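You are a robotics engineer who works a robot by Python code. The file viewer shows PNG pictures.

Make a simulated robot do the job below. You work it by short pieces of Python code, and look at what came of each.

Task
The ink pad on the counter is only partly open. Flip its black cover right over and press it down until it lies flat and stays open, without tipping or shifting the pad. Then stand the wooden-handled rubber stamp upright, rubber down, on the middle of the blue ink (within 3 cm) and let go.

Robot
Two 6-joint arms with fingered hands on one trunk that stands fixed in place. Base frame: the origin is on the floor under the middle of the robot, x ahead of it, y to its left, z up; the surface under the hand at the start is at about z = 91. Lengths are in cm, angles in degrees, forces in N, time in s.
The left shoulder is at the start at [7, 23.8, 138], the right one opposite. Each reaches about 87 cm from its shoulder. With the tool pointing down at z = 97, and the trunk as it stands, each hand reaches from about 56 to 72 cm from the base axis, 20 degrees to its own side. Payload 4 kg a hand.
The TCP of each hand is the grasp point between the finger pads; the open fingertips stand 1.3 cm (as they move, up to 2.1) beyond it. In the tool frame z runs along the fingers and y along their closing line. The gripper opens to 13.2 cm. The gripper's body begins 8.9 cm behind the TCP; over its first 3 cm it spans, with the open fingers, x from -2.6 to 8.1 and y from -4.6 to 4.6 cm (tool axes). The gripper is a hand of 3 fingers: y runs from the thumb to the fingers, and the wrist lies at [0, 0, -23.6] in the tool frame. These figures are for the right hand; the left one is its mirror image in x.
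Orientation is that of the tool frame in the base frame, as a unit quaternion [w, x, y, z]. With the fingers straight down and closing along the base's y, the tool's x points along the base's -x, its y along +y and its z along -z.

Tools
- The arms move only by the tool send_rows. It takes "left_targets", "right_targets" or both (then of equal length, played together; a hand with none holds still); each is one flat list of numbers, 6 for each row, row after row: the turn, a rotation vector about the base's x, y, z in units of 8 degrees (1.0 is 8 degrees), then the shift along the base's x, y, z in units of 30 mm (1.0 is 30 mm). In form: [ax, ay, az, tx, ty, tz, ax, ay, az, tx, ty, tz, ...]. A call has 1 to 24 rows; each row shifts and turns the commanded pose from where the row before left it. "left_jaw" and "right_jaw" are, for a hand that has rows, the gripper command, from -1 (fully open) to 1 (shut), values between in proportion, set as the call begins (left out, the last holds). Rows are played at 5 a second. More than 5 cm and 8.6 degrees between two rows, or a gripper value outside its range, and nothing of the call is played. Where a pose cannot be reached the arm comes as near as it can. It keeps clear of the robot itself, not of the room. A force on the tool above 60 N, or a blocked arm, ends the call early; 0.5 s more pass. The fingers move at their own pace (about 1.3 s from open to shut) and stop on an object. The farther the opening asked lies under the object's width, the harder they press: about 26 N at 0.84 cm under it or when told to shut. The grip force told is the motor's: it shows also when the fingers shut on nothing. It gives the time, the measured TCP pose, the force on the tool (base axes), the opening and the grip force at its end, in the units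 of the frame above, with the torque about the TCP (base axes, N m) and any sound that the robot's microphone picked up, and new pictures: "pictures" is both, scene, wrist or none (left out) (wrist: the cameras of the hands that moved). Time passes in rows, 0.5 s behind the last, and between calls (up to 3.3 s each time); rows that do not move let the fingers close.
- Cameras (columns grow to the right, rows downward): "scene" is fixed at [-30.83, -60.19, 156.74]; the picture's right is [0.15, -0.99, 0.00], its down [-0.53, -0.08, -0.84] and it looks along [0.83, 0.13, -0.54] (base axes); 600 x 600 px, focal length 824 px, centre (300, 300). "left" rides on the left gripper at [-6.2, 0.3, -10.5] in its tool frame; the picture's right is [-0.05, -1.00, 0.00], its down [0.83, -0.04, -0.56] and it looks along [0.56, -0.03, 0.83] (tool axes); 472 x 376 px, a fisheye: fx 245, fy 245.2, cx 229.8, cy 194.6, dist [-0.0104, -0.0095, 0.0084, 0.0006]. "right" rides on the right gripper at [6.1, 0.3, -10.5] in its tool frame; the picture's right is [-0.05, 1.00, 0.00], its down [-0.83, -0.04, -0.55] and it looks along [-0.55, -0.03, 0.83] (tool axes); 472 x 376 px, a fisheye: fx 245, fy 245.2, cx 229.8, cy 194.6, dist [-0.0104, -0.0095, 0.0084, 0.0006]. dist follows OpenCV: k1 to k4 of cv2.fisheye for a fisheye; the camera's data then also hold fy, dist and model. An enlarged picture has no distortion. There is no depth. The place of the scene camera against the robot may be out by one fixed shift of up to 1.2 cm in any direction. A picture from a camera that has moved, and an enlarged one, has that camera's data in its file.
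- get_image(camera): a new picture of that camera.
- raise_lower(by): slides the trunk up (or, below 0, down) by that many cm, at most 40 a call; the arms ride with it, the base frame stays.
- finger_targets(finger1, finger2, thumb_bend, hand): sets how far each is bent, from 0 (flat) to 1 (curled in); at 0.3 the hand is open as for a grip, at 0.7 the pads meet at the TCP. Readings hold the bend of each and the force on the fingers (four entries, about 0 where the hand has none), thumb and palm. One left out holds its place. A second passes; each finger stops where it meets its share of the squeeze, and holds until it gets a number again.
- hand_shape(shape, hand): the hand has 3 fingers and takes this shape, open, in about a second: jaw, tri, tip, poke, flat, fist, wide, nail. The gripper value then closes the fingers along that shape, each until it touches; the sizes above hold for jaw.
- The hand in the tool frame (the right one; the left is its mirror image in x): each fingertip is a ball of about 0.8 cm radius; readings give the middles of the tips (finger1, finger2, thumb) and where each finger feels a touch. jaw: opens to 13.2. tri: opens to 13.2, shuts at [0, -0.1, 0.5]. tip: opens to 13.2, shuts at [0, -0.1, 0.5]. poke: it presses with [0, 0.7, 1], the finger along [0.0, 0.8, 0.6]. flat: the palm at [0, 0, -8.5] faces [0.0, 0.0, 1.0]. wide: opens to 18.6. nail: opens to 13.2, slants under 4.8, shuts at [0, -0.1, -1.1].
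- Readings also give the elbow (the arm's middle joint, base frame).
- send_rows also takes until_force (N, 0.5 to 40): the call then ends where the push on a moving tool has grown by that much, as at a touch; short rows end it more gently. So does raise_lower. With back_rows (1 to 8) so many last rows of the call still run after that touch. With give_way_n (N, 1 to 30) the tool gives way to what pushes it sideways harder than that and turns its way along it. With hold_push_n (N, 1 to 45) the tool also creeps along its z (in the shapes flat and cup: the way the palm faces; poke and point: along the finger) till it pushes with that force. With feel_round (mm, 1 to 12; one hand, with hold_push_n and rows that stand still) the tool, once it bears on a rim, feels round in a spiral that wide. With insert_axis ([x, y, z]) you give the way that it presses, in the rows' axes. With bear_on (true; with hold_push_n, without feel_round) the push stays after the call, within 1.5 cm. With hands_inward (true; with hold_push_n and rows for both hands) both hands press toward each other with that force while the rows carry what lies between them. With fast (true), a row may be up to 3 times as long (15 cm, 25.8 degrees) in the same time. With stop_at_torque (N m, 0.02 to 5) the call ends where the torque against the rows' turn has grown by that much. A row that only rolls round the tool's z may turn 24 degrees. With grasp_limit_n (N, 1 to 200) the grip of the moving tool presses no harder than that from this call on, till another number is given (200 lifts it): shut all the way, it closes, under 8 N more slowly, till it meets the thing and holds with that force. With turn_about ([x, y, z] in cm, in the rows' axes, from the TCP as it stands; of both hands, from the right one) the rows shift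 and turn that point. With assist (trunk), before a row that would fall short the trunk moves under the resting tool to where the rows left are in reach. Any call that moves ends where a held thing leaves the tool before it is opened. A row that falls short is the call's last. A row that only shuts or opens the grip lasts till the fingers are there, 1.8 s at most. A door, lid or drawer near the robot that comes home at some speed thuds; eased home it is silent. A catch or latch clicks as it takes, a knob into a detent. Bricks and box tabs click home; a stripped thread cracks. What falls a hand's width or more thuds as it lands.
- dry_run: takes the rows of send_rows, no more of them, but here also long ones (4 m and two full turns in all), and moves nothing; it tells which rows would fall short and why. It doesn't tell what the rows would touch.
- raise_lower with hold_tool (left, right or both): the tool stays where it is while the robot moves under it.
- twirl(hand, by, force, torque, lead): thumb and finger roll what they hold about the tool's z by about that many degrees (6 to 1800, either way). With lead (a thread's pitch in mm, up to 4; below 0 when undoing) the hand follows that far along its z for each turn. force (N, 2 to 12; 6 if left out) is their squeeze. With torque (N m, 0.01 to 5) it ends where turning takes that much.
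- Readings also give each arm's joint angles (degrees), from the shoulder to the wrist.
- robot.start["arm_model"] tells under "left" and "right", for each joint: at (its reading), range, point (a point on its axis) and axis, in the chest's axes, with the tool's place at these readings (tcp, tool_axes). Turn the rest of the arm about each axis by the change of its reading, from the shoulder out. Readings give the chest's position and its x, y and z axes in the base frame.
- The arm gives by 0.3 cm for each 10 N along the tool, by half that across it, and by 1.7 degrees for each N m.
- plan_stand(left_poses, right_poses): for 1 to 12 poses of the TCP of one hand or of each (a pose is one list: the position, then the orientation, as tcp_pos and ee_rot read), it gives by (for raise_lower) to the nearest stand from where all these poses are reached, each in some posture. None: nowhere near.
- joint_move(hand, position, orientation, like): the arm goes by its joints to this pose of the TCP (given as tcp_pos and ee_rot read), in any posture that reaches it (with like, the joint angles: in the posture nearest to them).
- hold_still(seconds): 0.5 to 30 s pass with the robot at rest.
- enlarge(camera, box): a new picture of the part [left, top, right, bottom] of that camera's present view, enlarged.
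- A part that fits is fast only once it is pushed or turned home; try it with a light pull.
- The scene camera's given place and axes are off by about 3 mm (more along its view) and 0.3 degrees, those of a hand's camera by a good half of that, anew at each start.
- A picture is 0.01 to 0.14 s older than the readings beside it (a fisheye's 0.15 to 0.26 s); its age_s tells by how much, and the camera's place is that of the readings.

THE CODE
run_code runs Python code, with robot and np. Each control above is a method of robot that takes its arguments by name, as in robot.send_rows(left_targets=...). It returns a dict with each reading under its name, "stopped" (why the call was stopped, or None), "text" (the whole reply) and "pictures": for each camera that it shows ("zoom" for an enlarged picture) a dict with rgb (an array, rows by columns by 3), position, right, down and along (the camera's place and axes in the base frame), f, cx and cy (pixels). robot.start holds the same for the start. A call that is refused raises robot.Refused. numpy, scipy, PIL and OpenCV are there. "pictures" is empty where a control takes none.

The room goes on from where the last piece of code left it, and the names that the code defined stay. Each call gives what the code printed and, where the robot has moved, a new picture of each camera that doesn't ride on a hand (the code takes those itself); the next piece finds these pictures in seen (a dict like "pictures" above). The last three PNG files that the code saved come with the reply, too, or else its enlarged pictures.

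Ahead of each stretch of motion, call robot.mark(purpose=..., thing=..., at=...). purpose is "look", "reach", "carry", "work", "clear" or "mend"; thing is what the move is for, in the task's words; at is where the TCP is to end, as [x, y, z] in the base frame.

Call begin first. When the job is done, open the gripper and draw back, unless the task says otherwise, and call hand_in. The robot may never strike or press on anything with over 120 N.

Request:
begin()

```text
The code runs in /workdir/runs/start0.
clock: 0.0
left_tcp_pos: [41.04, 36.17, 113.23]
left_ee_rot: [0.0, 0.0, 1.0, 0.0]
left_force: [0.4, -0.4, 0.1]
left_moment: [0.0, -0.02, -0.03]
left_finger_gap: 13.21
left_finger_force: 0.0
left_shape: jaw
left_bend: [0.3, 0.3, 0.3]
left_finger forces: [0.0, 0.1, 0.0, 0.0, 0.1, 0.0]
left_fingertips: [[-1.17, 7.34, 0.47], [1.19, 7.45, 0.53], [0.01, -7.48, 0.43]]
left_joint angles: [-24.0, 136.1, 0.0, 122.0, -61.7, 46.0, -59.2]
left_elbow: [19.06, 45.72, 157.89]
right_tcp_pos: [43.34, -44.43, 120.64]
right_ee_rot: [0.0, -0.001, 1.0, 0.0]
right_force: [0.4, 0.6, 0.6]
right_moment: [-0.02, -0.01, 0.03]
right_finger_gap: 13.18
right_finger_force: 0.0
right_shape: jaw
right_bend: [0.3, 0.3, 0.3]
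right_finger forces: [0.0, 0.0, 0.1, 0.0, 0.0, 0.1]
right_fingertips: [[1.18, 7.44, 0.49], [-1.23, 7.33, 0.51], [-0.01, -7.55, 0.38]]
right_joint angles: [-12.0, 123.8, 0.0, 108.7, -61.2, 68.2, 106.7]
right_elbow: [13.51, -50.66, 154.67]
trunk travel left (down, up): [-82.5, 11.5]
chest position: [0.22, -0.05, 137.96]
chest axes: [[1.0, 0.0004, -0.0021], [-0.0004, 1.0, 0.0002], [0.0021, -0.0002, 1.0]]
at 0 s; pictures: scene
```

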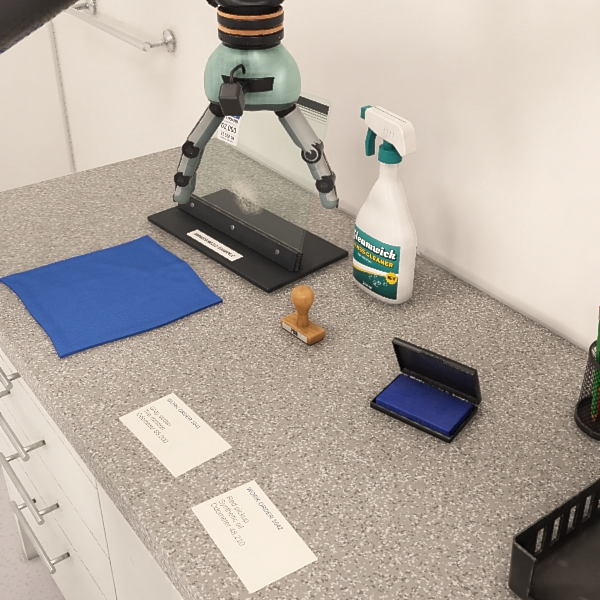

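```python
from PIL import Image
print({k:v for k,v in robot.start.items() if k not in('pictures','text')})
s=robot.start['pictures']['scene']
print({k:v for k,v in s.items() if k!='rgb'})
z=robot.enlarge(camera='scene',box=[355,320,495,460])['pictures']['zoom']
Image.fromarray(z['rgb']).save('pad.png'); zpad=z
print({k:v for k,v in z.items() if k!='rgb'}, z['rgb'].shape)
z=robot.enlarge(camera='scene',box=[255,265,355,365])['pictures']['zoom']
Image.fromarray(z['rgb']).save('stamp.png'); zst=z
r=robot.get_image(camera='right')['pictures']['right']; r0=r
print({k:v for k,v in r.items() if k!='rgb'})
l=robot.get_image(camera='left')['pictures']['left']; l0=l
Image.fromarray(np.hstack([l['rgb'],r['rgb']])).save('hands.png')
```

```text
{'stopped': None, 'clock': 0.0, 'left_tcp_pos': [41.04, 36.17, 113.23], 'left_ee_rot': [0.0, 0.0, 1.0, 0.0], 'left_force': [0.4, -0.4, 0.1], 'left_moment': [0.0, -0.02, -0.03], 'left_finger_gap': 13.21, 'left_finger_force': 0.0, 'left_shape': 'jaw', 'left_bend': [0.3, 0.3, 0.3], 'left_finger forces': [0.0, 0.1, 0.0, 0.0, 0.1, 0.0], 'left_fingertips': [[-1.17, 7.34, 0.47], [1.19, 7.45, 0.53], [0.01, -7.48, 0.43]], 'left_joint angles': [-24.0, 136.1, 0.0, 122.0, -61.7, 46.0, -59.2], 'left_elbow': [19.06, 45.72, 157.89], 'right_tcp_pos': [43.34, -44.43, 120.64], 'right_ee_rot': [0.0, -0.001, 1.0, 0.0], 'right_force': [0.4, 0.6, 0.6], 'right_moment': [-0.02, -0.01, 0.03], 'right_finger_gap': 13.18, 'right_finger_force': 0.0, 'right_shape': 'jaw', 'right_bend': [0.3, 0.3, 0.3], 'right_finger forces': [0.0, 0.0, 0.1, 0.0, 0.0, 0.1], 'right_fingertips': [[1.18, 7.44, 0.49], [-1.23, 7.33, 0.51], [-0.01, -7.55, 0.38]], 'right_joint angles': [-12.0, 123.8, 0.0, 108.7, -61.2, 68.2, 106.7], 'right_elbow': [13.51, -50.66, 154.67], 'trunk travel left (down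, up)': [-82.5, 11.5], 'chest position': [0.22, -0.05, 137.96], 'chest axes': [[1.0, 0.0004, -0.0021], [-0.0004, 1.0, 0.0002], [0.0021, -0.0002, 1.0]], 'arm_model': {'left': {'at': [-24.01, 136.08, 0.0, 122.04, -61.7, 45.98, -59.23], 'range': [[-66.0, 170.0], [-23.0, 147.0], [0.0, 0.0], [2.0, 144.0], [-164.0, 164.0], [-115.0, 115.0], [-172.0, 172.0]], 'point': [[6.71, 16.82, 0.05], [6.71, 23.8, 0.05], [9.52, 30.47, 6.38], [18.8, 46.04, 19.95], [27.25, 44.08, 13.98], [40.56, 36.18, -0.88], [40.58, 36.18, -6.38]], 'axis': [[0.0, -1.0, 0.0002], [0.9143, -0.0001, -0.405], [0.0, 0.0, 0.0], [-0.281, 0.7202, -0.6344], [-0.6202, 0.3681, 0.6927], [0.5116, 0.8592, 0.0014], [-0.0034, 0.0003, 1.0]], 'slides': [False, False, False, False, False, False, False], 'tcp': [40.64, 36.18, -24.51], 'tool_axes': [[-1.0, 0.0, -0.0034], [0.0, 1.0, -0.0003], [0.0034, -0.0003, -1.0]]}, 'right': {'at': [-11.95, 123.76, 0.0, 108.7, -61.17, 68.19, 106.66], 'range': [[-66.0, 170.0], [-23.0, 147.0], [0.0, 0.0], [2.0, 144.0], [-164.0, 164.0], [-115.0, 115.0], [-172.0, 172.0]], 'point': [[6.71, -16.75, 0.06], [6.71, -23.73, 0.06], [7.81, -31.73, 5.3], [13.29, -50.38, 16.89], [23.55, -50.04, 14.51], [42.65, -44.33, 6.6], [42.67, -44.33, 1.1]], 'axis': [[0.0, -1.0, 0.0002], [-0.9787, 0.0, 0.2051], [0.0, 0.0, 0.0], [0.1705, 0.5559, 0.8136], [0.8905, 0.2665, -0.3687], [-0.2873, 0.9579, -0.0015], [0.0033, -0.0006, -1.0]], 'slides': [False, False, False, False, False, False, False], 'tcp': [42.73, -44.34, -17.03], 'tool_axes': [[-1.0, -0.0006, -0.0033], [-0.0006, 1.0, -0.0006], [0.0033, -0.0006, -1.0]]}}}
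{'position': array([-30.83, -60.19, 156.74]), 'right': array([ 0.1532, -0.9882,  0.    ]), 'down': array([-0.5303, -0.0822, -0.8438]), 'along': array([ 0.8339,  0.1293, -0.5366]), 'f': 824.2, 'cx': 300.0, 'cy': 300.0, 'age_s': 0.053}
{'position': array([-30.83, -60.19, 156.74]), 'right': array([ 0.1532, -0.9882,  0.    ]), 'down': array([-0.5303, -0.0822, -0.8438]), 'along': array([ 0.8339,  0.1293, -0.5366]), 'f': 3532.5, 'cx': -235.7, 'cy': -85.7, 'age_s': 0.053} (600, 600, 3)
{'position': array([ 37.06, -44.13, 131.15]), 'right': array([ 5.040e-02,  9.987e-01, -1.000e-04]), 'down': array([ 0.8309, -0.0419,  0.5548]), 'along': array([ 0.5542, -0.028 , -0.832 ]), 'f': 245.0, 'cx': 229.8, 'cy': 194.6, 'fy': 245.2, 'dist': array([-0.0104, -0.0095,  0.0084,  0.0006]), 'model': 'fisheye', 'age_s': 0.217}
at 0 s; pictures: pad.png, stamp.png, hands.png
```

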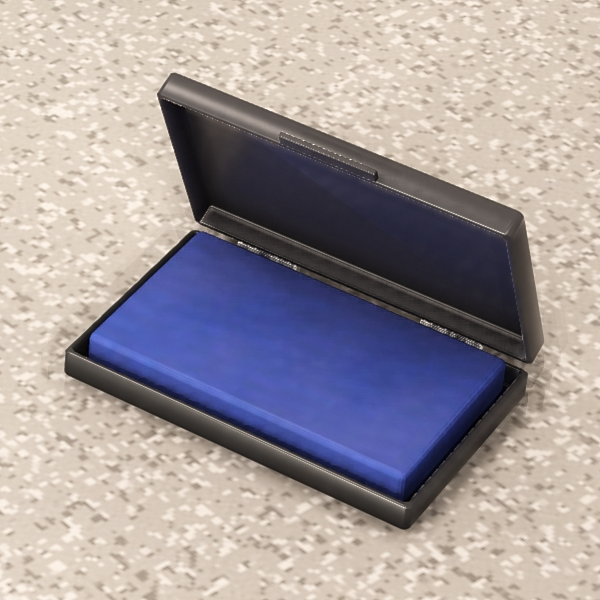

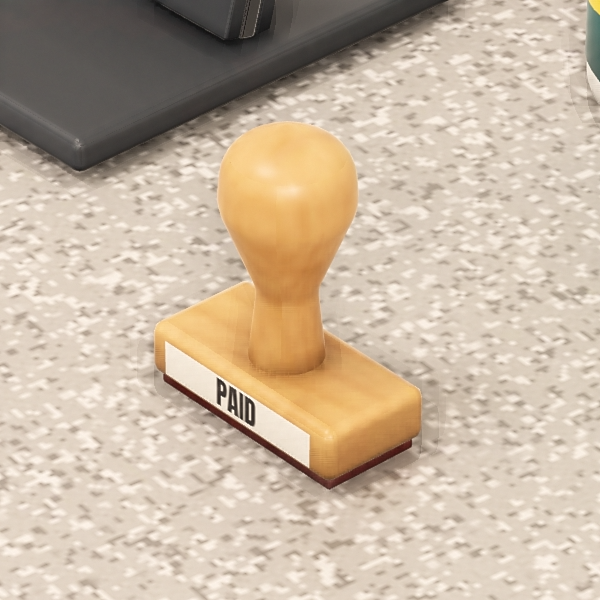

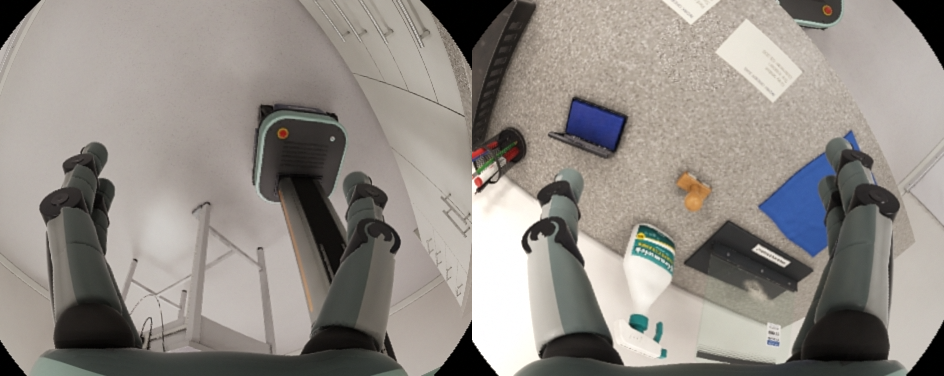

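```python
z=robot.enlarge(camera='right',box=[65,75,175,185])['pictures']['zoom']; rpad=z
Image.fromarray(z['rgb']).save('pad.png')
print({k:v for k,v in z.items() if k!='rgb'}, z['rgb'].shape)
z=robot.enlarge(camera='right',box=[185,155,255,225])['pictures']['zoom']; rst=z
Image.fromarray(z['rgb']).save('stamp.png')
print({k:v for k,v in z.items() if k!='rgb'}, z['rgb'].shape)
Image.fromarray(r0['rgb']).resize((944,752),Image.LANCZOS).save('r.png')
```

```text
{'position': array([ 37.06, -44.13, 131.15]), 'right': array([ 5.040e-02,  9.987e-01, -1.000e-04]), 'down': array([ 0.8309, -0.0419,  0.5548]), 'along': array([ 0.5542, -0.028 , -0.832 ]), 'f': 702.0, 'cx': 631.7, 'cy': 478.8, 'age_s': 0.217} (472, 472, 3)
{'position': array([ 37.06, -44.13, 131.15]), 'right': array([ 5.040e-02,  9.987e-01, -1.000e-04]), 'down': array([ 0.8309, -0.0419,  0.5548]), 'along': array([ 0.5542, -0.028 , -0.832 ]), 'f': 1621.3, 'cx': 302.7, 'cy': 267.5, 'age_s': 0.217} (472, 472, 3)
at 0 s; pictures: pad.png, stamp.png, r.png
```

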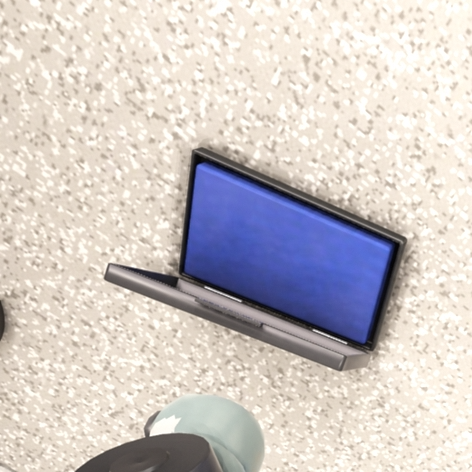

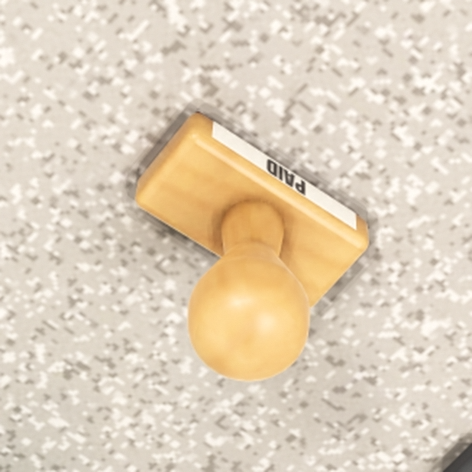

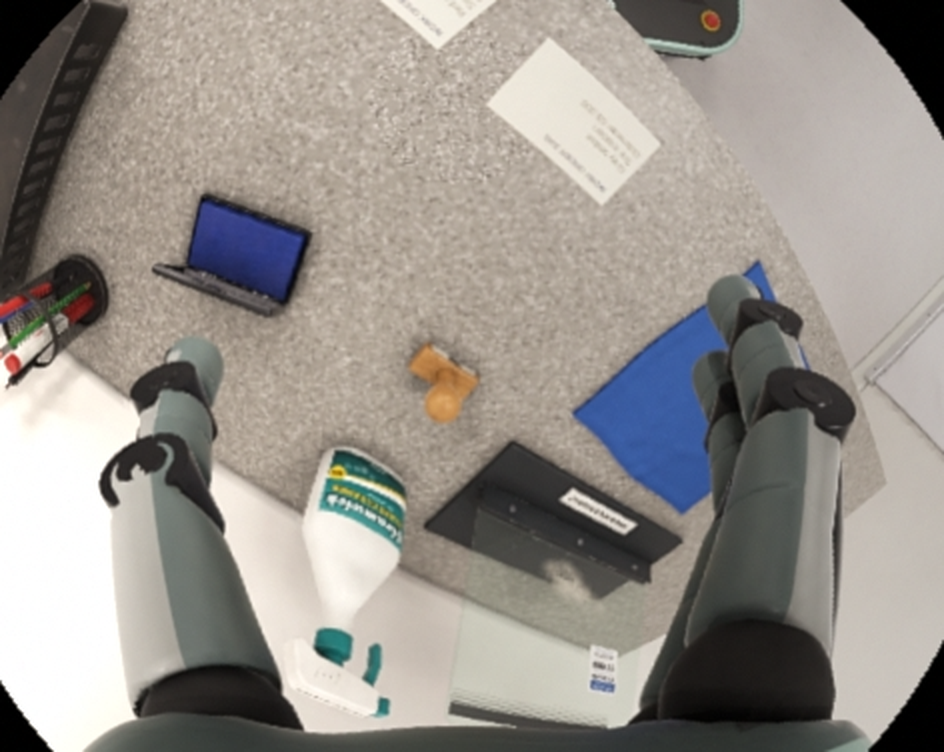

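```python
import cv2
np.set_printoptions(precision=2,suppress=True)
def ray(c,u,v):
    if c.get('model')=='fisheye':
        K=np.array([[c['f'],0,c['cx']],[0,c['fy'],c['cy']],[0,0,1]])
        p=cv2.fisheye.undistortPoints(np.array([[[u,v]]],float),K,np.array(c['dist']))[0,0]
        x,y=p
    else:
        x=(u-c['cx'])/c['f']; y=(v-c['cy'])/c['f']
    d=c['along']+x*c['right']+y*c['down']
    return np.array(c['position'],float), d/np.linalg.norm(d)
def tri(*obs):
    A=np.zeros((3,3));b=np.zeros(3);R=[]
    for c,u,v in obs:
        o,d=ray(c,u,v);M=np.eye(3)-np.outer(d,d);A+=M;b+=M@o;R.append((o,M))
    p=np.linalg.solve(A,b)
    return p,[round(float(np.linalg.norm(M@(p-o))),2) for o,M in R]
def onz(c,u,v,z):
    o,d=ray(c,u,v);return o+d*(z-o[2])/d[2]
def proj(c,p):
    q=np.array(p)-c['position'];x=q@c['right'];y=q@c['down'];z=q@c['along']
    if c.get('model')=='fisheye':
        r=np.hypot(x,y);th=np.arctan2(r,z);k=c['dist'];td=th*(1+k[0]*th**2+k[1]*th**4+k[2]*th**6+k[3]*th**8)
        return np.array([c['cx']+c['f']*td*x/r,c['cy']+c['fy']*td*y/r])
    return np.array([c['cx']+c['f']*x/z,c['cy']+c['f']*y/z])
P={}
for n,a,b in [('FL',(66,350),(407,239)),('FR',(408,507),(197,149)),('BR',(527,372),(180,275)),('BL',(193,231),(372,350)),
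 ('LLo',(175,73),(340,370)),('LLi',(158,94),(346,356)),('LRo',(523,213),(104,279)),('LRi',(508,235),(108,264)),
 ('inkFL',(90,337),(394,245)),('inkFR',(404,480),(198,165)),('h1a',(238,243),(348,340)),('h1b',(297,268),(313,330)),('h2a',(420,321),(241,299)),('h2b',(482,347),(205,286))]:
    p,e=tri((zpad,*a),(rpad,*b));P[n]=p;print(n,p,e)
for n,a,b in [('ball',(288,188),(249,320)),('lblL',(166,342),(357,229)),('lblR',(310,434),(212,137)),('neck',(287,352),(253,226))]:
    p,e=tri((zst,*a),(rst,*b));P[n]=p;print(n,p,e)
print(onz(zpad,408,529,91),onz(zpad,66,372,91),onz(zst,330,488,91))
```

```text
FL [ 46.56 -56.63  93.22] [0.13, 0.13]
FR [ 41.75 -66.16  92.96] [0.12, 0.12]
BR [ 47.87 -69.49  93.01] [0.06, 0.06]
BL [ 52.62 -59.97  93.25] [0.02, 0.02]
LLo [ 50.86 -59.06  99.97] [0.1, 0.1]
LLi [ 50.26 -58.67  99.66] [0.06, 0.06]
LRo [ 45.98 -68.52  99.83] [0.11, 0.11]
LRi [ 45.37 -68.18  99.56] [0.06, 0.06]
inkFL [ 46.73 -57.27  93.62] [0.14, 0.14]
inkFR [ 42.38 -66.08  93.39] [0.04, 0.04]
h1a [ 51.94 -61.21  93.41] [0.12, 0.12]
h1b [ 51.24 -63.01  93.3 ] [0.04, 0.04]
h2a [ 49.28 -66.49  93.3 ] [0.09, 0.09]
h2b [ 48.48 -68.22  93.24] [0.07, 0.07]
ball [ 59.95 -46.56  98.96] [0.05, 0.05]
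lblL [ 60.39 -43.76  94.31] [0.09, 0.09]
lblR [ 57.44 -47.46  94.22] [0.07, 0.07]
neck [ 59.98 -46.56  94.6 ] [0.06, 0.06]
[ 43.19 -66.45  91.  ] [ 48.38 -56.7   91.  ] [ 59.89 -47.51  91.  ]
at 0 s; pictures: none, as the robot has not moved
```

```python
from PIL import ImageDraw
from scipy.spatial.transform import Rotation as Rot
def Rq(q): return Rot.from_quat([q[1],q[2],q[3],q[0]])
st=robot.start
R0=Rq(st['right_ee_rot']); tips=[np.array(st['right_tcp_pos'])+R0.apply(t) for t in st['right_fingertips']]
print(tips)
ims=[]
for box in ([160,165,220,225],[300,165,360,225]):
    z=robot.enlarge(camera='scene',box=box)['pictures']['zoom']
    im=Image.fromarray(z['rgb']);d=ImageDraw.Draw(im)
    for t in tips:
        u,v=proj(z,t);rr=0.8*z['f']/((t-z['position'])@z['along']);d.ellipse([u-rr,v-rr,u+rr,v+rr],outline='red');print(u,v,rr)
    ims.append(np.array(im))
Image.fromarray(np.hstack(ims)).save('tips.png')
zp=robot.enlarge(camera='scene',box=[110,380,330,600])['pictures']['zoom'];Image.fromarray(zp['rgb']).save('a.png')
rp=robot.enlarge(camera='right',box=[180,0,340,120])['pictures']['zoom'];Image.fromarray(rp['rgb']).save('b.png')
```

```text
[array([ 42.15, -36.99, 120.15]), array([ 44.56, -37.1 , 120.13]), array([ 43.37, -51.98, 120.26])]
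240.55111922370406 389.30580526080587 78.98082928921615
313.38839967579656 291.09572073327377 77.12673152978593
1725.0219498082342 427.070554010356 79.91853456207777
-1159.448880776296 389.30580526080587 78.98082928921615
-1086.6116003242034 291.09572073327377 77.12673152978593
325.0219498082343 427.070554010356 79.91853456207777
at 0 s; pictures: tips.png, a.png, b.png
```

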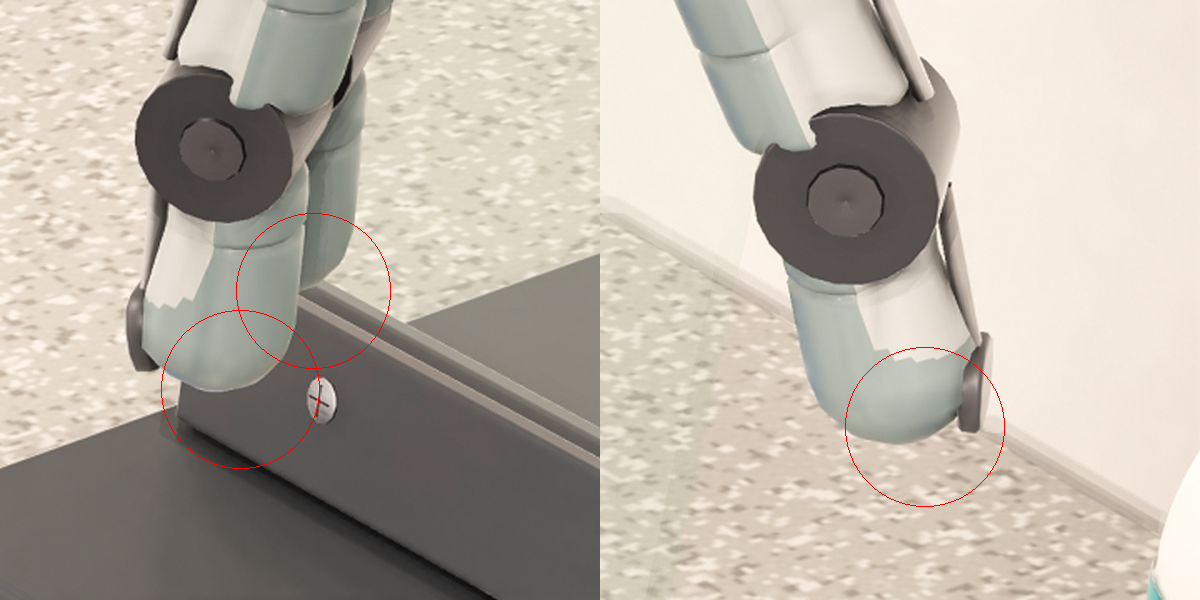

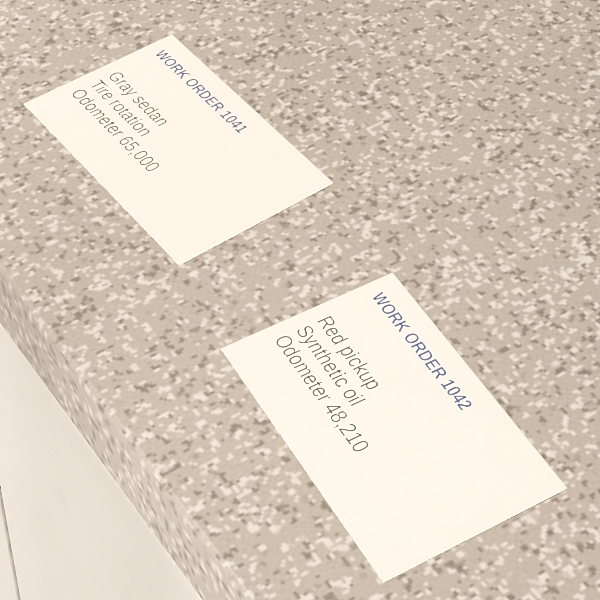

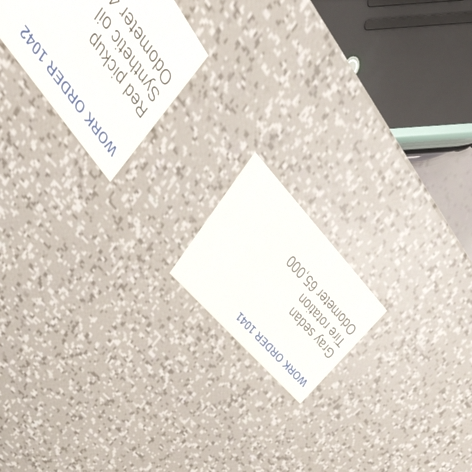

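```python
from scipy.optimize import least_squares
zt1=robot.enlarge(camera='scene',box=[160,165,220,225])['pictures']['zoom']
zt2=robot.enlarge(camera='scene',box=[300,165,360,225])['pictures']['zoom']
paper=[((171,35),(301,403)),((333,183),(170,272)),((180,264),(256,152)),((24,104),(386,310)),((392,272),(112,181)),((222,348),(208,56))]
padm=[('FL',(66,350),(407,239)),('FR',(408,507),(197,149)),('BR',(527,372),(180,275)),('BL',(193,231),(372,350)),
 ('LLo',(175,73),(340,370)),('LLi',(158,94),(346,356)),('LRo',(523,213),(104,279)),('LRi',(508,235),(108,264)),
 ('inkFL',(90,337),(394,245)),('inkFR',(404,480),(198,165)),('h1a',(238,243),(348,340)),('h1b',(297,268),(313,330)),('h2a',(420,321),(241,299)),('h2b',(482,347),(205,286))]
stm=[('ball',(288,188),(249,320)),('lblL',(166,342),(357,229)),('lblR',(310,434),(212,137)),('neck',(287,352),(253,226))]
def adj(c,x):
    c=dict(c);R=Rot.from_rotvec(np.radians(x[3:6]));c['position']=c['position']+x[:3]
    for k in('right','down','along'):c[k]=R.apply(c[k])
    return c
def res(x):
    xs=x[:6];xr=x[6:12];r=[]
    for a,b in paper:
        p,e=tri((adj(zp,xs),*a),(adj(rp,xr),*b));r+=list((proj(adj(zp,xs),p)-a)/1.0)+[(p[2]-x[12])/0.05]
    for n,a,b in padm:
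        p,e=tri((adj(zpad,xs),*a),(adj(rpad,xr),*b));r+=list((proj(adj(zpad,xs),p)-a)/2.5)
    for n,a,b in stm:
        p,e=tri((adj(zst,xs),*a),(adj(rst,xr),*b));r+=list((proj(adj(zst,xs),p)-a)/3)
    r+=list((proj(adj(zt1,xs),tips[0])-(218,314))/12)+list((proj(adj(zt2,xs),tips[2])-(292,366))/12)
    r+=list(xs[:3]/0.7)+list(xs[3:]/0.3)+list(xr[:3]/0.17)+list(xr[3:]/0.17)+[(x[12]-91)/0.5]
    return np.array(r)
sol=least_squares(res,np.r_[np.zeros(12),91]);X=sol.x;print(X,sol.cost)
xs=X[:6];xr=X[6:12]
for n,a,b in padm:
    p,e=tri((adj(zpad,xs),*a),(adj(rpad,xr),*b));P[n]=p;print(n,p,e)
for n,a,b in stm:
    p,e=tri((adj(zst,xs),*a),(adj(rst,xr),*b));P[n]=p;print(n,p,e)
S=adj(robot.start['pictures']['scene'],xs);ZT=X[12]
for n,uv in dict(wall1=(420,255),wall2=(575,345),bottle=(385,298),cup=(590,430),tray=(512,590),edge1=(60,440),edge2=(170,590),base=(268,292),base2=(348,254)).items():print(n,onz(S,*uv,ZT))
print(onz(adj(zpad,xs),408,529,ZT),onz(adj(zpad,xs),66,372,ZT),onz(adj(zst,xs),330,488,ZT))
```

```text
[-0.56 -0.1  -0.4  -0.14  0.03 -0.13  0.04 -0.04  0.01  0.03 -0.02  0.06
 91.21] 7.421901459354387
FL [ 46.92 -57.04  92.  ] [0.12, 0.12]
FR [ 41.92 -66.71  91.91] [0.05, 0.05]
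BR [ 48.2  -70.12  91.91] [0.04, 0.04]
BL [ 53.19 -60.47  91.97] [0.03, 0.03]
LLo [ 51.39 -59.54  98.82] [0.02, 0.02]
LLi [ 50.77 -59.14  98.51] [0.01, 0.01]
LRo [ 46.25 -69.13  98.88] [0.02, 0.02]
LRi [ 45.62 -68.78  98.61] [0.06, 0.06]
inkFL [ 47.1  -57.69  92.41] [0.12, 0.12]
inkFR [ 42.57 -66.63  92.34] [0.03, 0.03]
h1a [ 52.47 -61.73  92.16] [0.06, 0.06]
h1b [ 51.74 -63.56  92.08] [0.03, 0.03]
h2a [ 49.68 -67.08  92.16] [0.0, 0.0]
h2b [ 48.83 -68.84  92.13] [0.02, 0.02]
ball [ 61.21 -46.72  97.3 ] [0.01, 0.01]
lblL [ 61.58 -43.83  92.59] [0.0, 0.0]
lblR [ 58.41 -47.66  92.63] [0.01, 0.01]
neck [ 61.13 -46.72  92.93] [0.01, 0.01]
wall1 [ 85.99 -62.07  91.21]
wall2 [ 64.22 -83.58  91.21]
bottle [ 72.17 -57.34  91.21]
cup [ 46.75 -83.14  91.21]
tray [ 22.21 -72.6   91.21]
edge1 [ 35.51 -22.08  91.21]
edge2 [ 17.26 -40.57  91.21]
base [ 71.14 -39.96  91.21]
base2 [ 84.52 -50.58  91.21]
[ 41.87 -66.83  91.21] [ 47.   -57.19  91.21] [ 58.37 -48.11  91.21]
at 0 s; pictures: 012_zoom.png, 013_zoom.png
```

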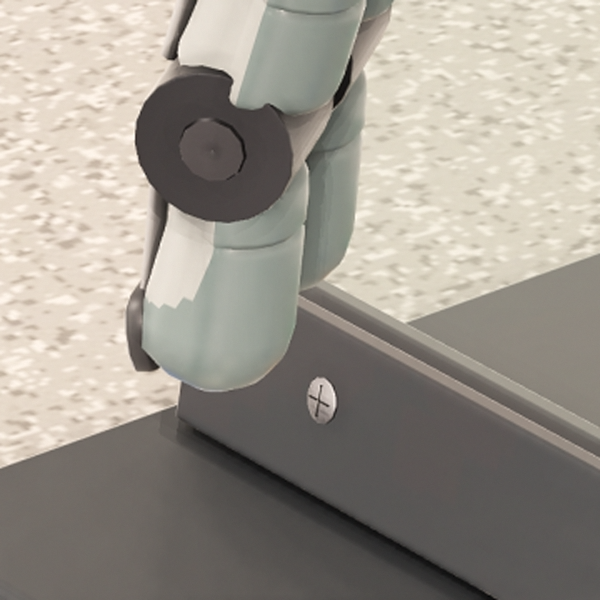

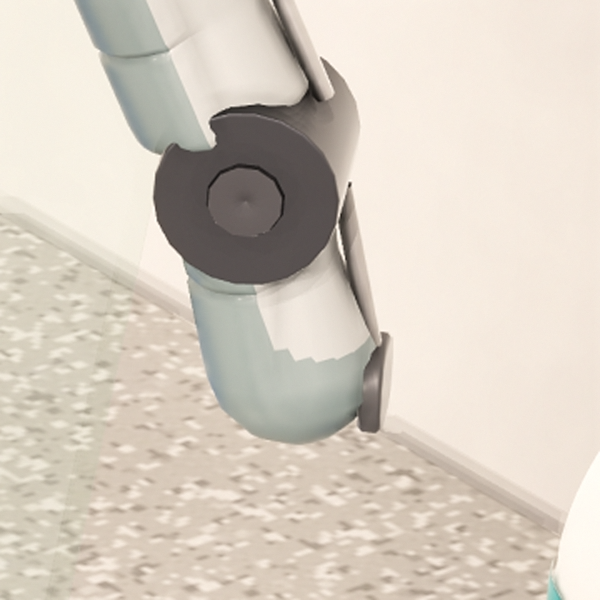

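```python
u=np.array([0.886,-0.463,0]);u/=np.linalg.norm(u);h=np.array([-u[1],u[0],0]);ez=np.array([0,0,1.])
H=np.array([50.68,-65.30,92.13]);C=np.mean([P[k] for k in('FL','FR','BR','BL')],axis=0);print(C,(C-H)@u,(C-H)@h)
robot.mark(purpose='reach',thing="the ink pad's black cover",at=[45.5,-62.6,98.0])
r=robot.hand_shape(shape='poke',hand='right');last=r
print(r['text'])
z=robot.enlarge(camera='scene',box=[150,20,370,240])['pictures']['zoom'];zh=z;Image.fromarray(z['rgb']).save('a.png')
w=robot.get_image(camera='right')['pictures']['right'];Image.fromarray(w['rgb']).resize((944,752),Image.LANCZOS).save('r.png')
```

```text
[ 47.56 -63.59  91.95] -3.5604543588818194 0.07432594867981357
clock: 1.6
left_tcp_pos: [41.06, 36.21, 113.25]
left_ee_rot: [-0.001, 0.0, 1.0, 0.0]
left_force: [0.0, 0.5, 0.0]
left_moment: [-0.02, -0.03, 0.05]
left_finger_gap: 13.21
left_finger_force: 0.1
left_shape: jaw
left_bend: [0.3, 0.3, 0.3]
left_finger forces: [0.1, 0.1, 0.0, 0.0, 0.1, 0.0]
left_fingertips: [[-1.17, 7.34, 0.47], [1.19, 7.45, 0.53], [0.01, -7.48, 0.43]]
left_joint angles: [-24.0, 136.0, 0.0, 121.9, -61.6, 46.1, -59.4]
left_elbow: [19.06, 45.72, 157.89]
right_tcp_pos: [43.33, -44.43, 120.64]
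right_ee_rot: [-0.001, -0.001, 1.0, 0.0]
right_force: [0.3, -0.5, 0.5]
right_moment: [0.0, 0.03, 0.0]
right_finger_gap: 0.0
right_finger_force: 0.1
right_shape: poke
right_bend: [0.72, 0.72, 1.0]
right_finger forces: [0.0, 0.0, 0.0, 0.1, 0.0, 0.0]
right_fingertips: [[1.19, 1.55, -1.82], [-1.17, 1.61, -1.84], [-0.02, 2.75, -1.34]]
right_joint angles: [-12.0, 123.9, 0.0, 108.7, -61.0, 68.1, 106.6]
right_elbow: [13.73, -50.47, 154.83]
trunk travel left (down, up): [-82.5, 11.5]
chest position: [0.22, -0.05, 137.96]
chest axes: [[1.0, 0.0, -0.0021], [0.0, 1.0, 0.0002], [0.0021, -0.0002, 1.0]]
at 2 s; pictures: scene, a.png, r.png
```

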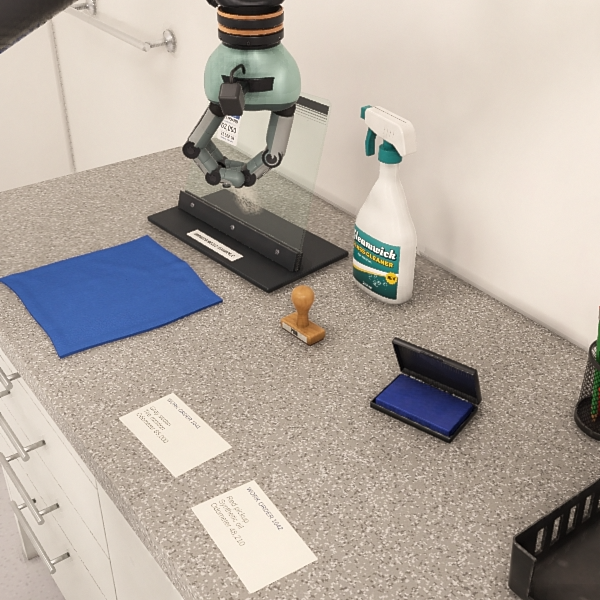

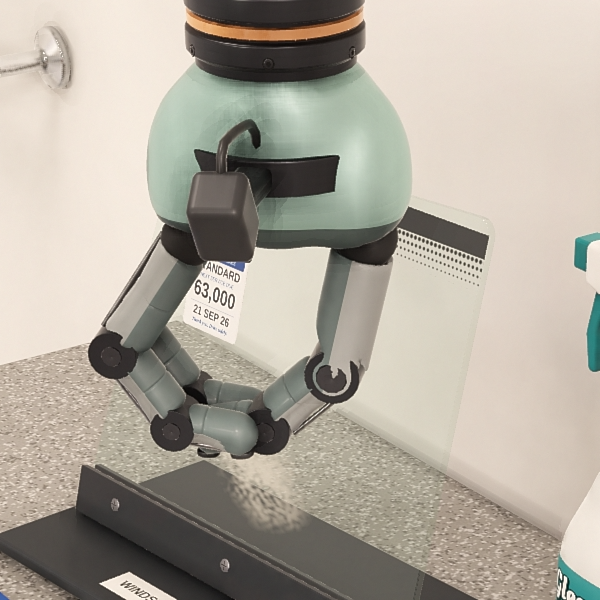

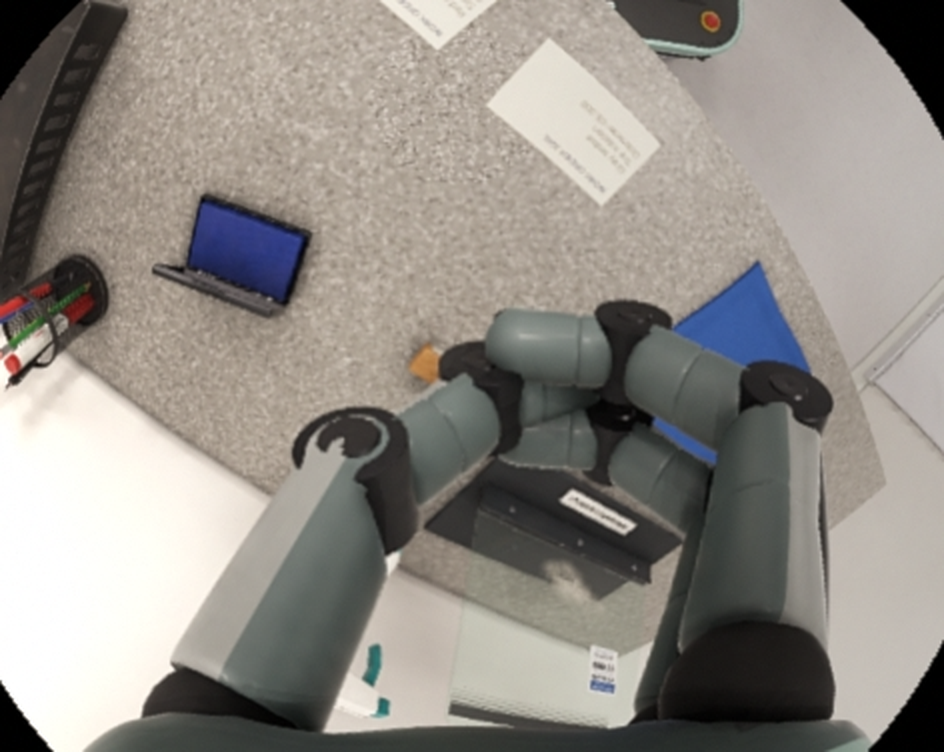

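```python
def show(r,keys=('clock','stopped','right_tcp_pos','right_ee_rot','right_force','right_moment','right_finger_gap','right_finger_force','right_shape','right_bend','right_finger forces','right_fingertips','right_joint angles','right_elbow','chest position')):
    for k in keys: print(k,r.get(k))
    for k in r:
        if k not in keys and not k.startswith('left') and k not in('text','pictures','chest axes','trunk travel left (down, up)'): print('*',k,r[k])
g=robot.get_image(camera='right');print(g['text'])
r=robot.hold_still(seconds=0.5);show(r);last=r
z=robot.enlarge(camera='scene',box=[170,90,310,230])['pictures']['zoom'];zh=z;Image.fromarray(z['rgb']).save('a.png')
w=robot.get_image(camera='right')['pictures']['right'];Image.fromarray(w['rgb']).resize((944,752),Image.LANCZOS).save('r.png')
```

```text
taken
clock 2.1
stopped None
right_tcp_pos [43.33, -44.43, 120.64]
right_ee_rot [-0.001, -0.001, 1.0, 0.0]
right_force [0.8, -0.8, -0.2]
right_moment [-0.01, -0.01, 0.0]
right_finger_gap 0.0
right_finger_force 0.1
right_shape poke
right_bend [0.73, 0.73, 1.0]
right_finger forces [0.0, 0.0, 0.0, 0.0, 0.0, 0.0]
right_fingertips [[1.29, 1.71, -2.01], [-1.21, 1.79, -1.97], [-0.04, 2.67, -1.62]]
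right_joint angles [-12.0, 123.9, 0.0, 108.7, -61.0, 68.1, 106.6]
right_elbow [13.73, -50.47, 154.83]
chest position [0.22, -0.05, 137.96]
* right_mean force [-0.09, 0.08, -0.14]
at 2 s; pictures: scene, a.png, r.png
```

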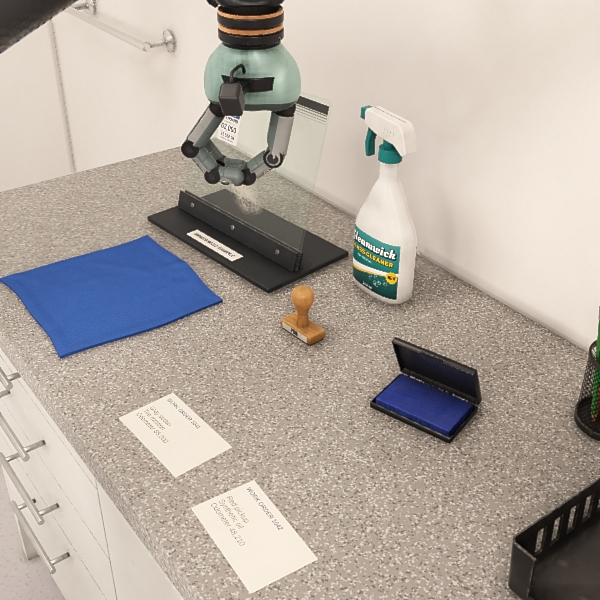

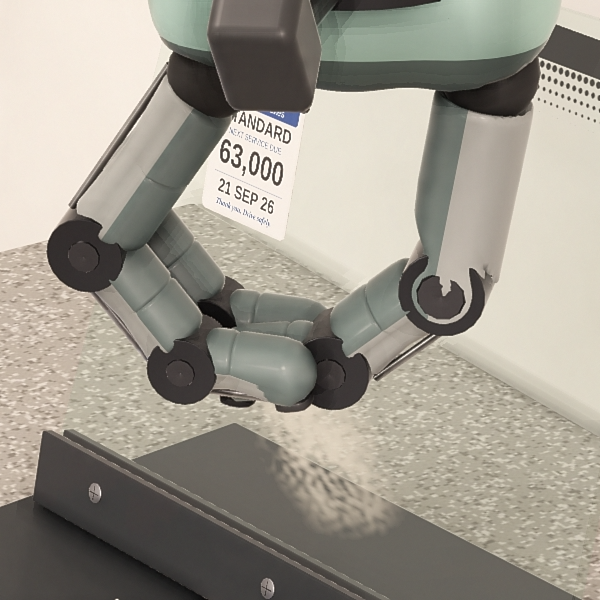

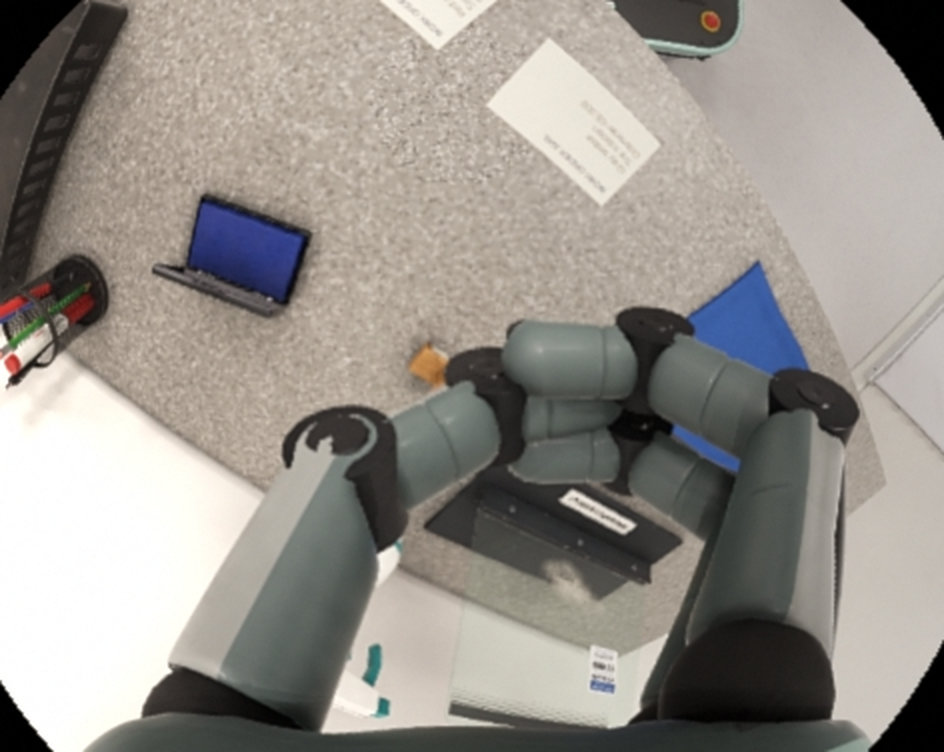

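```python
def pose(r): return np.array(r['right_tcp_pos'],float),Rq(r['right_ee_rot'])
def rows_from(p0,R0,poses):
    out=[]
    for p,R in poses:
        a=np.degrees((R*R0.inv()).as_rotvec());t=p-p0
        assert np.linalg.norm(a)<8.5 and np.linalg.norm(t)<4.95,(a,t)
        out+=list(a/8)+list(t/3);p0,R0=p,R
    return [float(x) for x in out]
def bez(pts,t):
    pts=[np.array(p,float) for p in pts]
    while len(pts)>1: pts=[a+(b-a)*t for a,b in zip(pts,pts[1:])]
    return pts[0]
def ease(t): return t*t*(3-2*t)
def path(pts,R0,R1,n,rend=0.85):
    ts=np.linspace(0,1,400);c=np.array([bez(pts,t) for t in ts]);L=np.r_[0,np.cumsum(np.linalg.norm(np.diff(c,axis=0),axis=1))]
    rv=(R1*R0.inv()).as_rotvec();o=[]
    for i in range(1,n+1):
        s=ease(i/n);t=np.interp(s*L[-1],L,ts)
        o.append((bez(pts,t),Rot.from_rotvec(rv*ease(min(1,i/n/rend)))*R0))
    return o
al=np.radians(25);tz=u*np.sin(al)-ez*np.cos(al)
RP=Rot.from_matrix(np.c_[np.cross(h,tz),h,tz])
F2=np.array([-1.2,0.4,0.5])
def tcp_for(uu,zz): return H+uu*u+zz*ez-RP.apply(F2)
p0,R0=pose(last);pre=tcp_for(-4.6,4.9);print(pre)
ps=path([p0,pre-14*tz-1.0*u,pre],R0,RP,13)
rows=rows_from(p0,R0,ps)
print(robot.dry_run(right_targets=rows)['text'])
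end=tcp_for(5.4,1.0)
print(robot.dry_run(right_targets=rows+rows_from(pre,RP,[(pre+(end-pre)*k/4,RP) for k in(1,2,3,4)]))['text'])
```

```text
[ 45.27 -62.92  96.98]
right hand would fall short: row 4, 5, 6, 7, 8, 9 (row 4: the arm can't take that pose from this posture; short by 2.5 cm and 4.0 degrees; another posture of the arm reaches the last pose; with assist the robot looks for a place from which the rows are in reach)
right fingertips at the last pose, as now bent (base frame): [[44.1, -60.5, 98.4], [46.0, -61.5, 99.4], [45.7, -60.2, 98.5]]
right hand would fall short: row 4, 5, 6, 7, 8, 9 (row 4: the arm can't take that pose from this posture; short by 2.5 cm and 4.0 degrees; another posture of the arm reaches the last pose; with assist the robot looks for a place from which the rows are in reach)
right fingertips at the last pose, as now bent (base frame): [[53.0, -65.1, 94.5], [54.9, -66.1, 95.5], [54.5, -64.8, 94.6]]
at 2 s; pictures: scene
```

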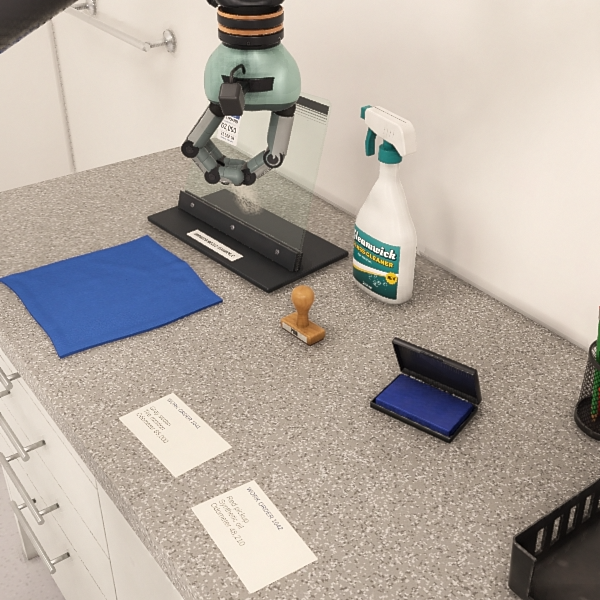

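```python
AM=robot.start['arm_model']['right'];chest=np.array(robot.start['chest position']);CA=np.array(robot.start['chest axes']).T
def fk(q,dz=0):
    R=Rot.identity();t=np.zeros(3)
    for i in range(7):
        if i==2: continue
        a=np.array(AM['axis'][i]);a/=np.linalg.norm(a);pt=np.array(AM['point'][i])
        Ri=Rot.from_rotvec(a*np.radians(q[i]-AM['at'][i]))
        t=t+R.apply(pt-Ri.apply(pt));R=R*Ri
    p=t+R.apply(AM['tcp']);Rt=R*Rot.from_matrix(np.array(AM['tool_axes']).T)
    return chest+CA@p+[0,0,dz],Rot.from_matrix(CA)*Rt
def ik(p,R,q0,dz=0):
    idx=[0,1,3,4,5,6]
    def f(x):
        q=np.zeros(7);q[idx]=x;pp,RR=fk(q,dz);return np.r_[pp-p,np.degrees((RR*R.inv()).as_rotvec())*0.3]
    s=least_squares(f,np.array(q0)[idx]);q=np.zeros(7);q[idx]=s.x;return q,np.linalg.norm(s.fun)
print(AM['range'])
q=last['right_joint angles']
for p,R in ps+[(pre+(end-pre)*k/4,RP) for k in(1,2,3,4)]:
    q,e=ik(p,R,q);print(p,q,round(e,2))
```

```text
[[-66.0, 170.0], [-23.0, 147.0], [0.0, 0.0], [2.0, 144.0], [-164.0, 164.0], [-115.0, 115.0], [-172.0, 172.0]]
[ 43.22 -44.85 120.34] [-12.6  123.07   0.   108.11 -62.09  67.71 106.95] 0.0
[ 42.92 -46.   119.48] [ -9.66 116.4    0.   109.08 -69.08  70.69 110.54] 0.0
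[ 42.51 -47.74 118.13] [ -2.1  101.87   0.   110.21 -82.26  80.34 115.09] 0.0
[ 42.09 -49.89 116.33] [  3.19  90.     0.   108.63 -93.18  89.59 116.7 ] 0.95
[ 41.77 -52.28 114.13] [ -0.68  90.     0.   105.77 -95.94  86.25 117.9 ] 2.11
[ 41.63 -54.72 111.59] [ -5.3   90.     0.   102.58 -98.61  81.19 119.41] 2.99
[ 41.75 -57.02 108.82] [ -10.54   90.      0.     99.45 -101.13   74.3   121.45] 3.45
[ 42.18 -59.01 105.95] [ -16.2    90.      0.     96.79 -103.63   65.82  124.24] 3.38
[ 42.86 -60.58 103.17] [ -21.94   90.      0.     94.77 -106.32   56.4   127.69] 2.8
[ 43.68 -61.71 100.7 ] [ -27.17   90.      0.     93.23 -108.96   47.26  131.08] 1.81
[ 44.46 -62.42  98.73] [ -31.15   90.      0.     91.97 -110.64   39.94  132.99] 0.66
[ 45.05 -62.8   97.44] [ -41.73   98.55    0.     90.46 -106.92   28.15  138.35] 0.0
[ 45.27 -62.92  96.98] [ -46.49  102.83    0.     89.34 -104.78   23.6   140.74] 0.0
[ 47.48 -64.08  96.  ] [-59.53 115.29   0.    81.88 -84.61  12.02 133.62] 0.0
[ 49.7  -65.24  95.03] [-68.64 122.77   0.    73.63 -39.74   8.11  97.23] 0.0
[ 51.91 -66.4   94.05] [-76.96 128.37   0.    64.2    1.24  11.13  63.48] 0.0
[ 54.13 -67.55  93.08] [-85.67 132.94   0.    52.84  17.63  17.27  54.17] 0.0
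at 2 s; pictures: none, as the robot has not moved
```

```python
def Rtool(a,b=0,yaw=0):
    a=np.radians(a);t=u*np.sin(a)-ez*np.cos(a)
    R=Rot.from_matrix(np.c_[np.cross(h,t),h,t])
    return Rot.from_rotvec(ez*np.radians(yaw))*Rot.from_rotvec(u*np.radians(b))*R
def tcpf(uu,zz,R): return H+uu*u+zz*ez-R.apply(F2)
q00=np.array(last['right_joint angles'])
for dz in (0,-8,-14,-20):
  for a0,a1 in((0,18),(8,20),(15,20),(20,20),(15,25)):
    q=q00;out=[]
    for uu,zz,a in((-6,14,a0),(-4.6,4.9,a0),(0,5.5,(a0+a1)/2),(3.8,3.9,a1),(5.4,1,a1),(3,10,a1)):
        R=Rtool(a);q,e=ik(tcpf(uu,zz,R),R,q if not out or e<0.01 else q00,dz);out.append('%s%s'%(np.round(q[[0,1,3,4,5,6]]).astype(int),'!' if e>0.01 else ''))
    print(dz,a0,a1,' '.join(out))
  for p,R in((np.array([61.2,-46.7,97]),Rtool(0,0,-12)),(np.array([61.2,-46.7,107]),Rtool(0,0,-12)),(C+[0,0,6.5],Rtool(0)),(C+[0,0,18],Rtool(0))):
    q,e=ik(p,R,q00,dz);print('   ',p,np.round(q),round(e,2))
```

```text
0 0 18 [  19   63   75 -120  102  104] [  21   53   63 -132   94   96] [  24   52   60 -135   85   94] [  25   49   55 -138   73   92] [  33   45   42 -143   68   86] [  23   55   66 -132   80   98]
0 8 20 [   0   77   85 -106   82  113] [   9   59   74 -124   82  104] [  17   55   67 -131   79   99] [  22   50   58 -136   71   94] [  30   45   46 -141   66   87] [  19   57   68 -131   77  100]
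0 15 20 [-15  90  89 -97  64 119]! [  -3   66   81 -119   70  111] [  12   57   71 -128   74  102] [  22   50   58 -136   71   94] [  30   45   46 -141   66   87] [  19   57   68 -131   77  100]
0 20 20 [ -16   90   90 -100   62  122]! [ -11   71   86 -117   59  117] [   8   59   73 -127   70  104] [  22   50   58 -136   71   94] [  30   45   46 -141   66   87] [  19   57   68 -131   77  100]
0 15 25 [-15  90  89 -97  64 119]! [  -3   66   81 -119   70  111] [   8   59   73 -127   70  104] [  16   52   64 -134   64   98] [  23   47   53 -138   61   91] [  12   60   74 -128   69  104]
    [ 61.2 -46.7  97. ] [-85. 156.   0.  43.  -3.  52. 108.] 0.0
    [ 61.2 -46.7 107. ] [-68. 154.   0.  54. -11.  56. 112.] 0.0
    [ 47.56 -63.59  98.45] [  30.   50.    0.   56. -138.   95.   92.] 0.0
    [ 47.56 -63.59 109.95] [-49. 125.   0.  64. -39.  59.  93.] 0.0
-8 0 18 [  28   66   77 -119  112  105] [  24   59   70 -127  102  100] [  27   57   67 -131   94   98] [  26   55   65 -134   82   97] [  31   50   55 -139   79   91] [  27   60   71 -130   89  100]
-8 8 20 [  0  90  86 -93  83 114]! [   9   69   80 -115   88  108] [  19   62   74 -125   87  103] [  23   57   67 -132   80   98] [  28   51   58 -137   77   93] [  24   62   73 -127   86  102]
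-8 15 20 [ -1  90  88 -96  80 117]! [-17  90  88 -97  60 118]! [  12   66   78 -121   80  106] [  23   57   67 -132   80   98] [  28   51   58 -137   77   93] [  24   62   73 -127   86  102]
-8 20 20 [ -1  90  90 -99  78 119]! [ -18   90   89 -100   57  121]! [   8   69   80 -119   75  109] [  23   57   67 -132   80   98] [  28   51   58 -137   77   93] [  24   62   73 -127   86  102]
-8 15 25 [ -1  90  88 -96  80 117]! [-17  90  88 -97  60 118]! [   8   69   80 -119   75  109] [  15   60   73 -128   72  103] [  21   54   65 -134   70   98] [  15   68   79 -122   76  107]
    [ 61.2 -46.7  97. ] [-71. 155.   0.  53. -10.  55. 111.] 0.0
    [ 61.2 -46.7 107. ] [-59. 154.   0.  56. -15.  63. 114.] 0.0
    [ 47.56 -63.59  98.45] [-55. 126.   0.  63. -34.  55.  91.] 0.0
    [ 47.56 -63.59 109.95] [-37. 125.   0.  65. -45.  69.  95.] 0.0
-14 0 18 [-20 116  76 -61  77 104] [-38 118  72 -52  62 100] [-41 121  69 -49  53  98] [-46 122  68 -47  40  97] [-57 126  61 -31  37  88] [-33 119  72 -57  49 102]
-14 8 20 [  0  99  86 -85  84 113] [-23 106  82 -74  62 111] [-34 115  76 -62  50 106] [-44 120  71 -52  38 101] [-55 125  63 -36  34  91] [-30 116  74 -62  48 105]
-14 15 20 [  9  90  88 -96  90 116]! [ -6  90  87 -96  72 116]! [  16   70   80 -118   86  108] [  27   60   71 -130   87  100] [  31   55   63 -135   84   95] [  31   64   74 -128   94  101]
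-14 20 20 [  9  90  90 -99  88 117]! [ -7  90  89 -99  70 119]! [  10   75   83 -114   80  111] [  27   60   71 -130   87  100] [  31   55   63 -135   84   95] [  31   64   74 -128   94  101]
-14 15 25 [  9  90  88 -96  90 116]! [ -6  90  87 -96  72 116]! [  10   75   83 -114   80  111] [  18   65   76 -125   78  105] [  23   59   70 -131   77  100] [  21   70   80 -120   84  107]
    [ 61.2 -46.7  97. ] [-63. 154.   0.  56. -13.  59. 113.] 0.0
    [ 61.2 -46.7 107. ] [-53. 154.   0.  55. -16.  70. 114.] 0.0
    [ 47.56 -63.59  98.45] [-45. 124.   0.  65. -42.  62.  94.] 0.0
    [ 47.56 -63.59 109.95] [-32. 127.   0.  62. -44.  77.  95.] 0.0
-20 0 18 [-17 120  72 -57  83 102] [-29 119  72 -55  71 101] [-32 121  69 -52  61  99] [-36 121  69 -52  49 100] [-46 125  63 -41  44  93] [-26 120  70 -57  57 102]
-20 8 20 [  40   71   83 -117  119  107] [  22   74   82 -111  102  109] [  33   65   76 -125  102  102] [  34   61   72 -131   95   99] [  37   57   66 -136   92   95] [  42   62   73 -133  103   98]
-20 15 20 [ 19  90  89 -97  97 115]! [  4  90  87 -96  82 115]! [  25   71   80 -119   95  107] [  34   61   72 -131   95   99] [  37   57   66 -136   92   95] [  42   62   73 -133  103   98]
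-20 20 20 [ 19  90  90 -99  96 116]! [  3  90  89 -99  81 117]! [  19   76   83 -113   88  110] [  34   61   72 -131   95   99] [  37   57   66 -136   92   95] [  42   62   73 -133  103   98]
-20 15 25 [ 19  90  89 -97  97 115]! [  4  90  87 -96  82 115]! [  19   76   83 -113   88  110] [  25   67   78 -124   86  105] [  28   62   72 -130   84  101] [  33   69   79 -124   94  104]
    [ 61.2 -46.7  97. ] [-57. 154.   0.  56. -15.  65. 114.] 0.0
    [ 61.2 -46.7 107. ] [-50. 155.   0.  50. -16.  78. 114.] 0.0
    [ 47.56 -63.59  98.45] [-37. 125.   0.  64. -45.  70.  95.] 0.0
    [ 47.56 -63.59 109.95] [-30. 130.   0.  56. -42.  84.  92.] 0.0
at 2 s; pictures: none, as the robot has not moved
```

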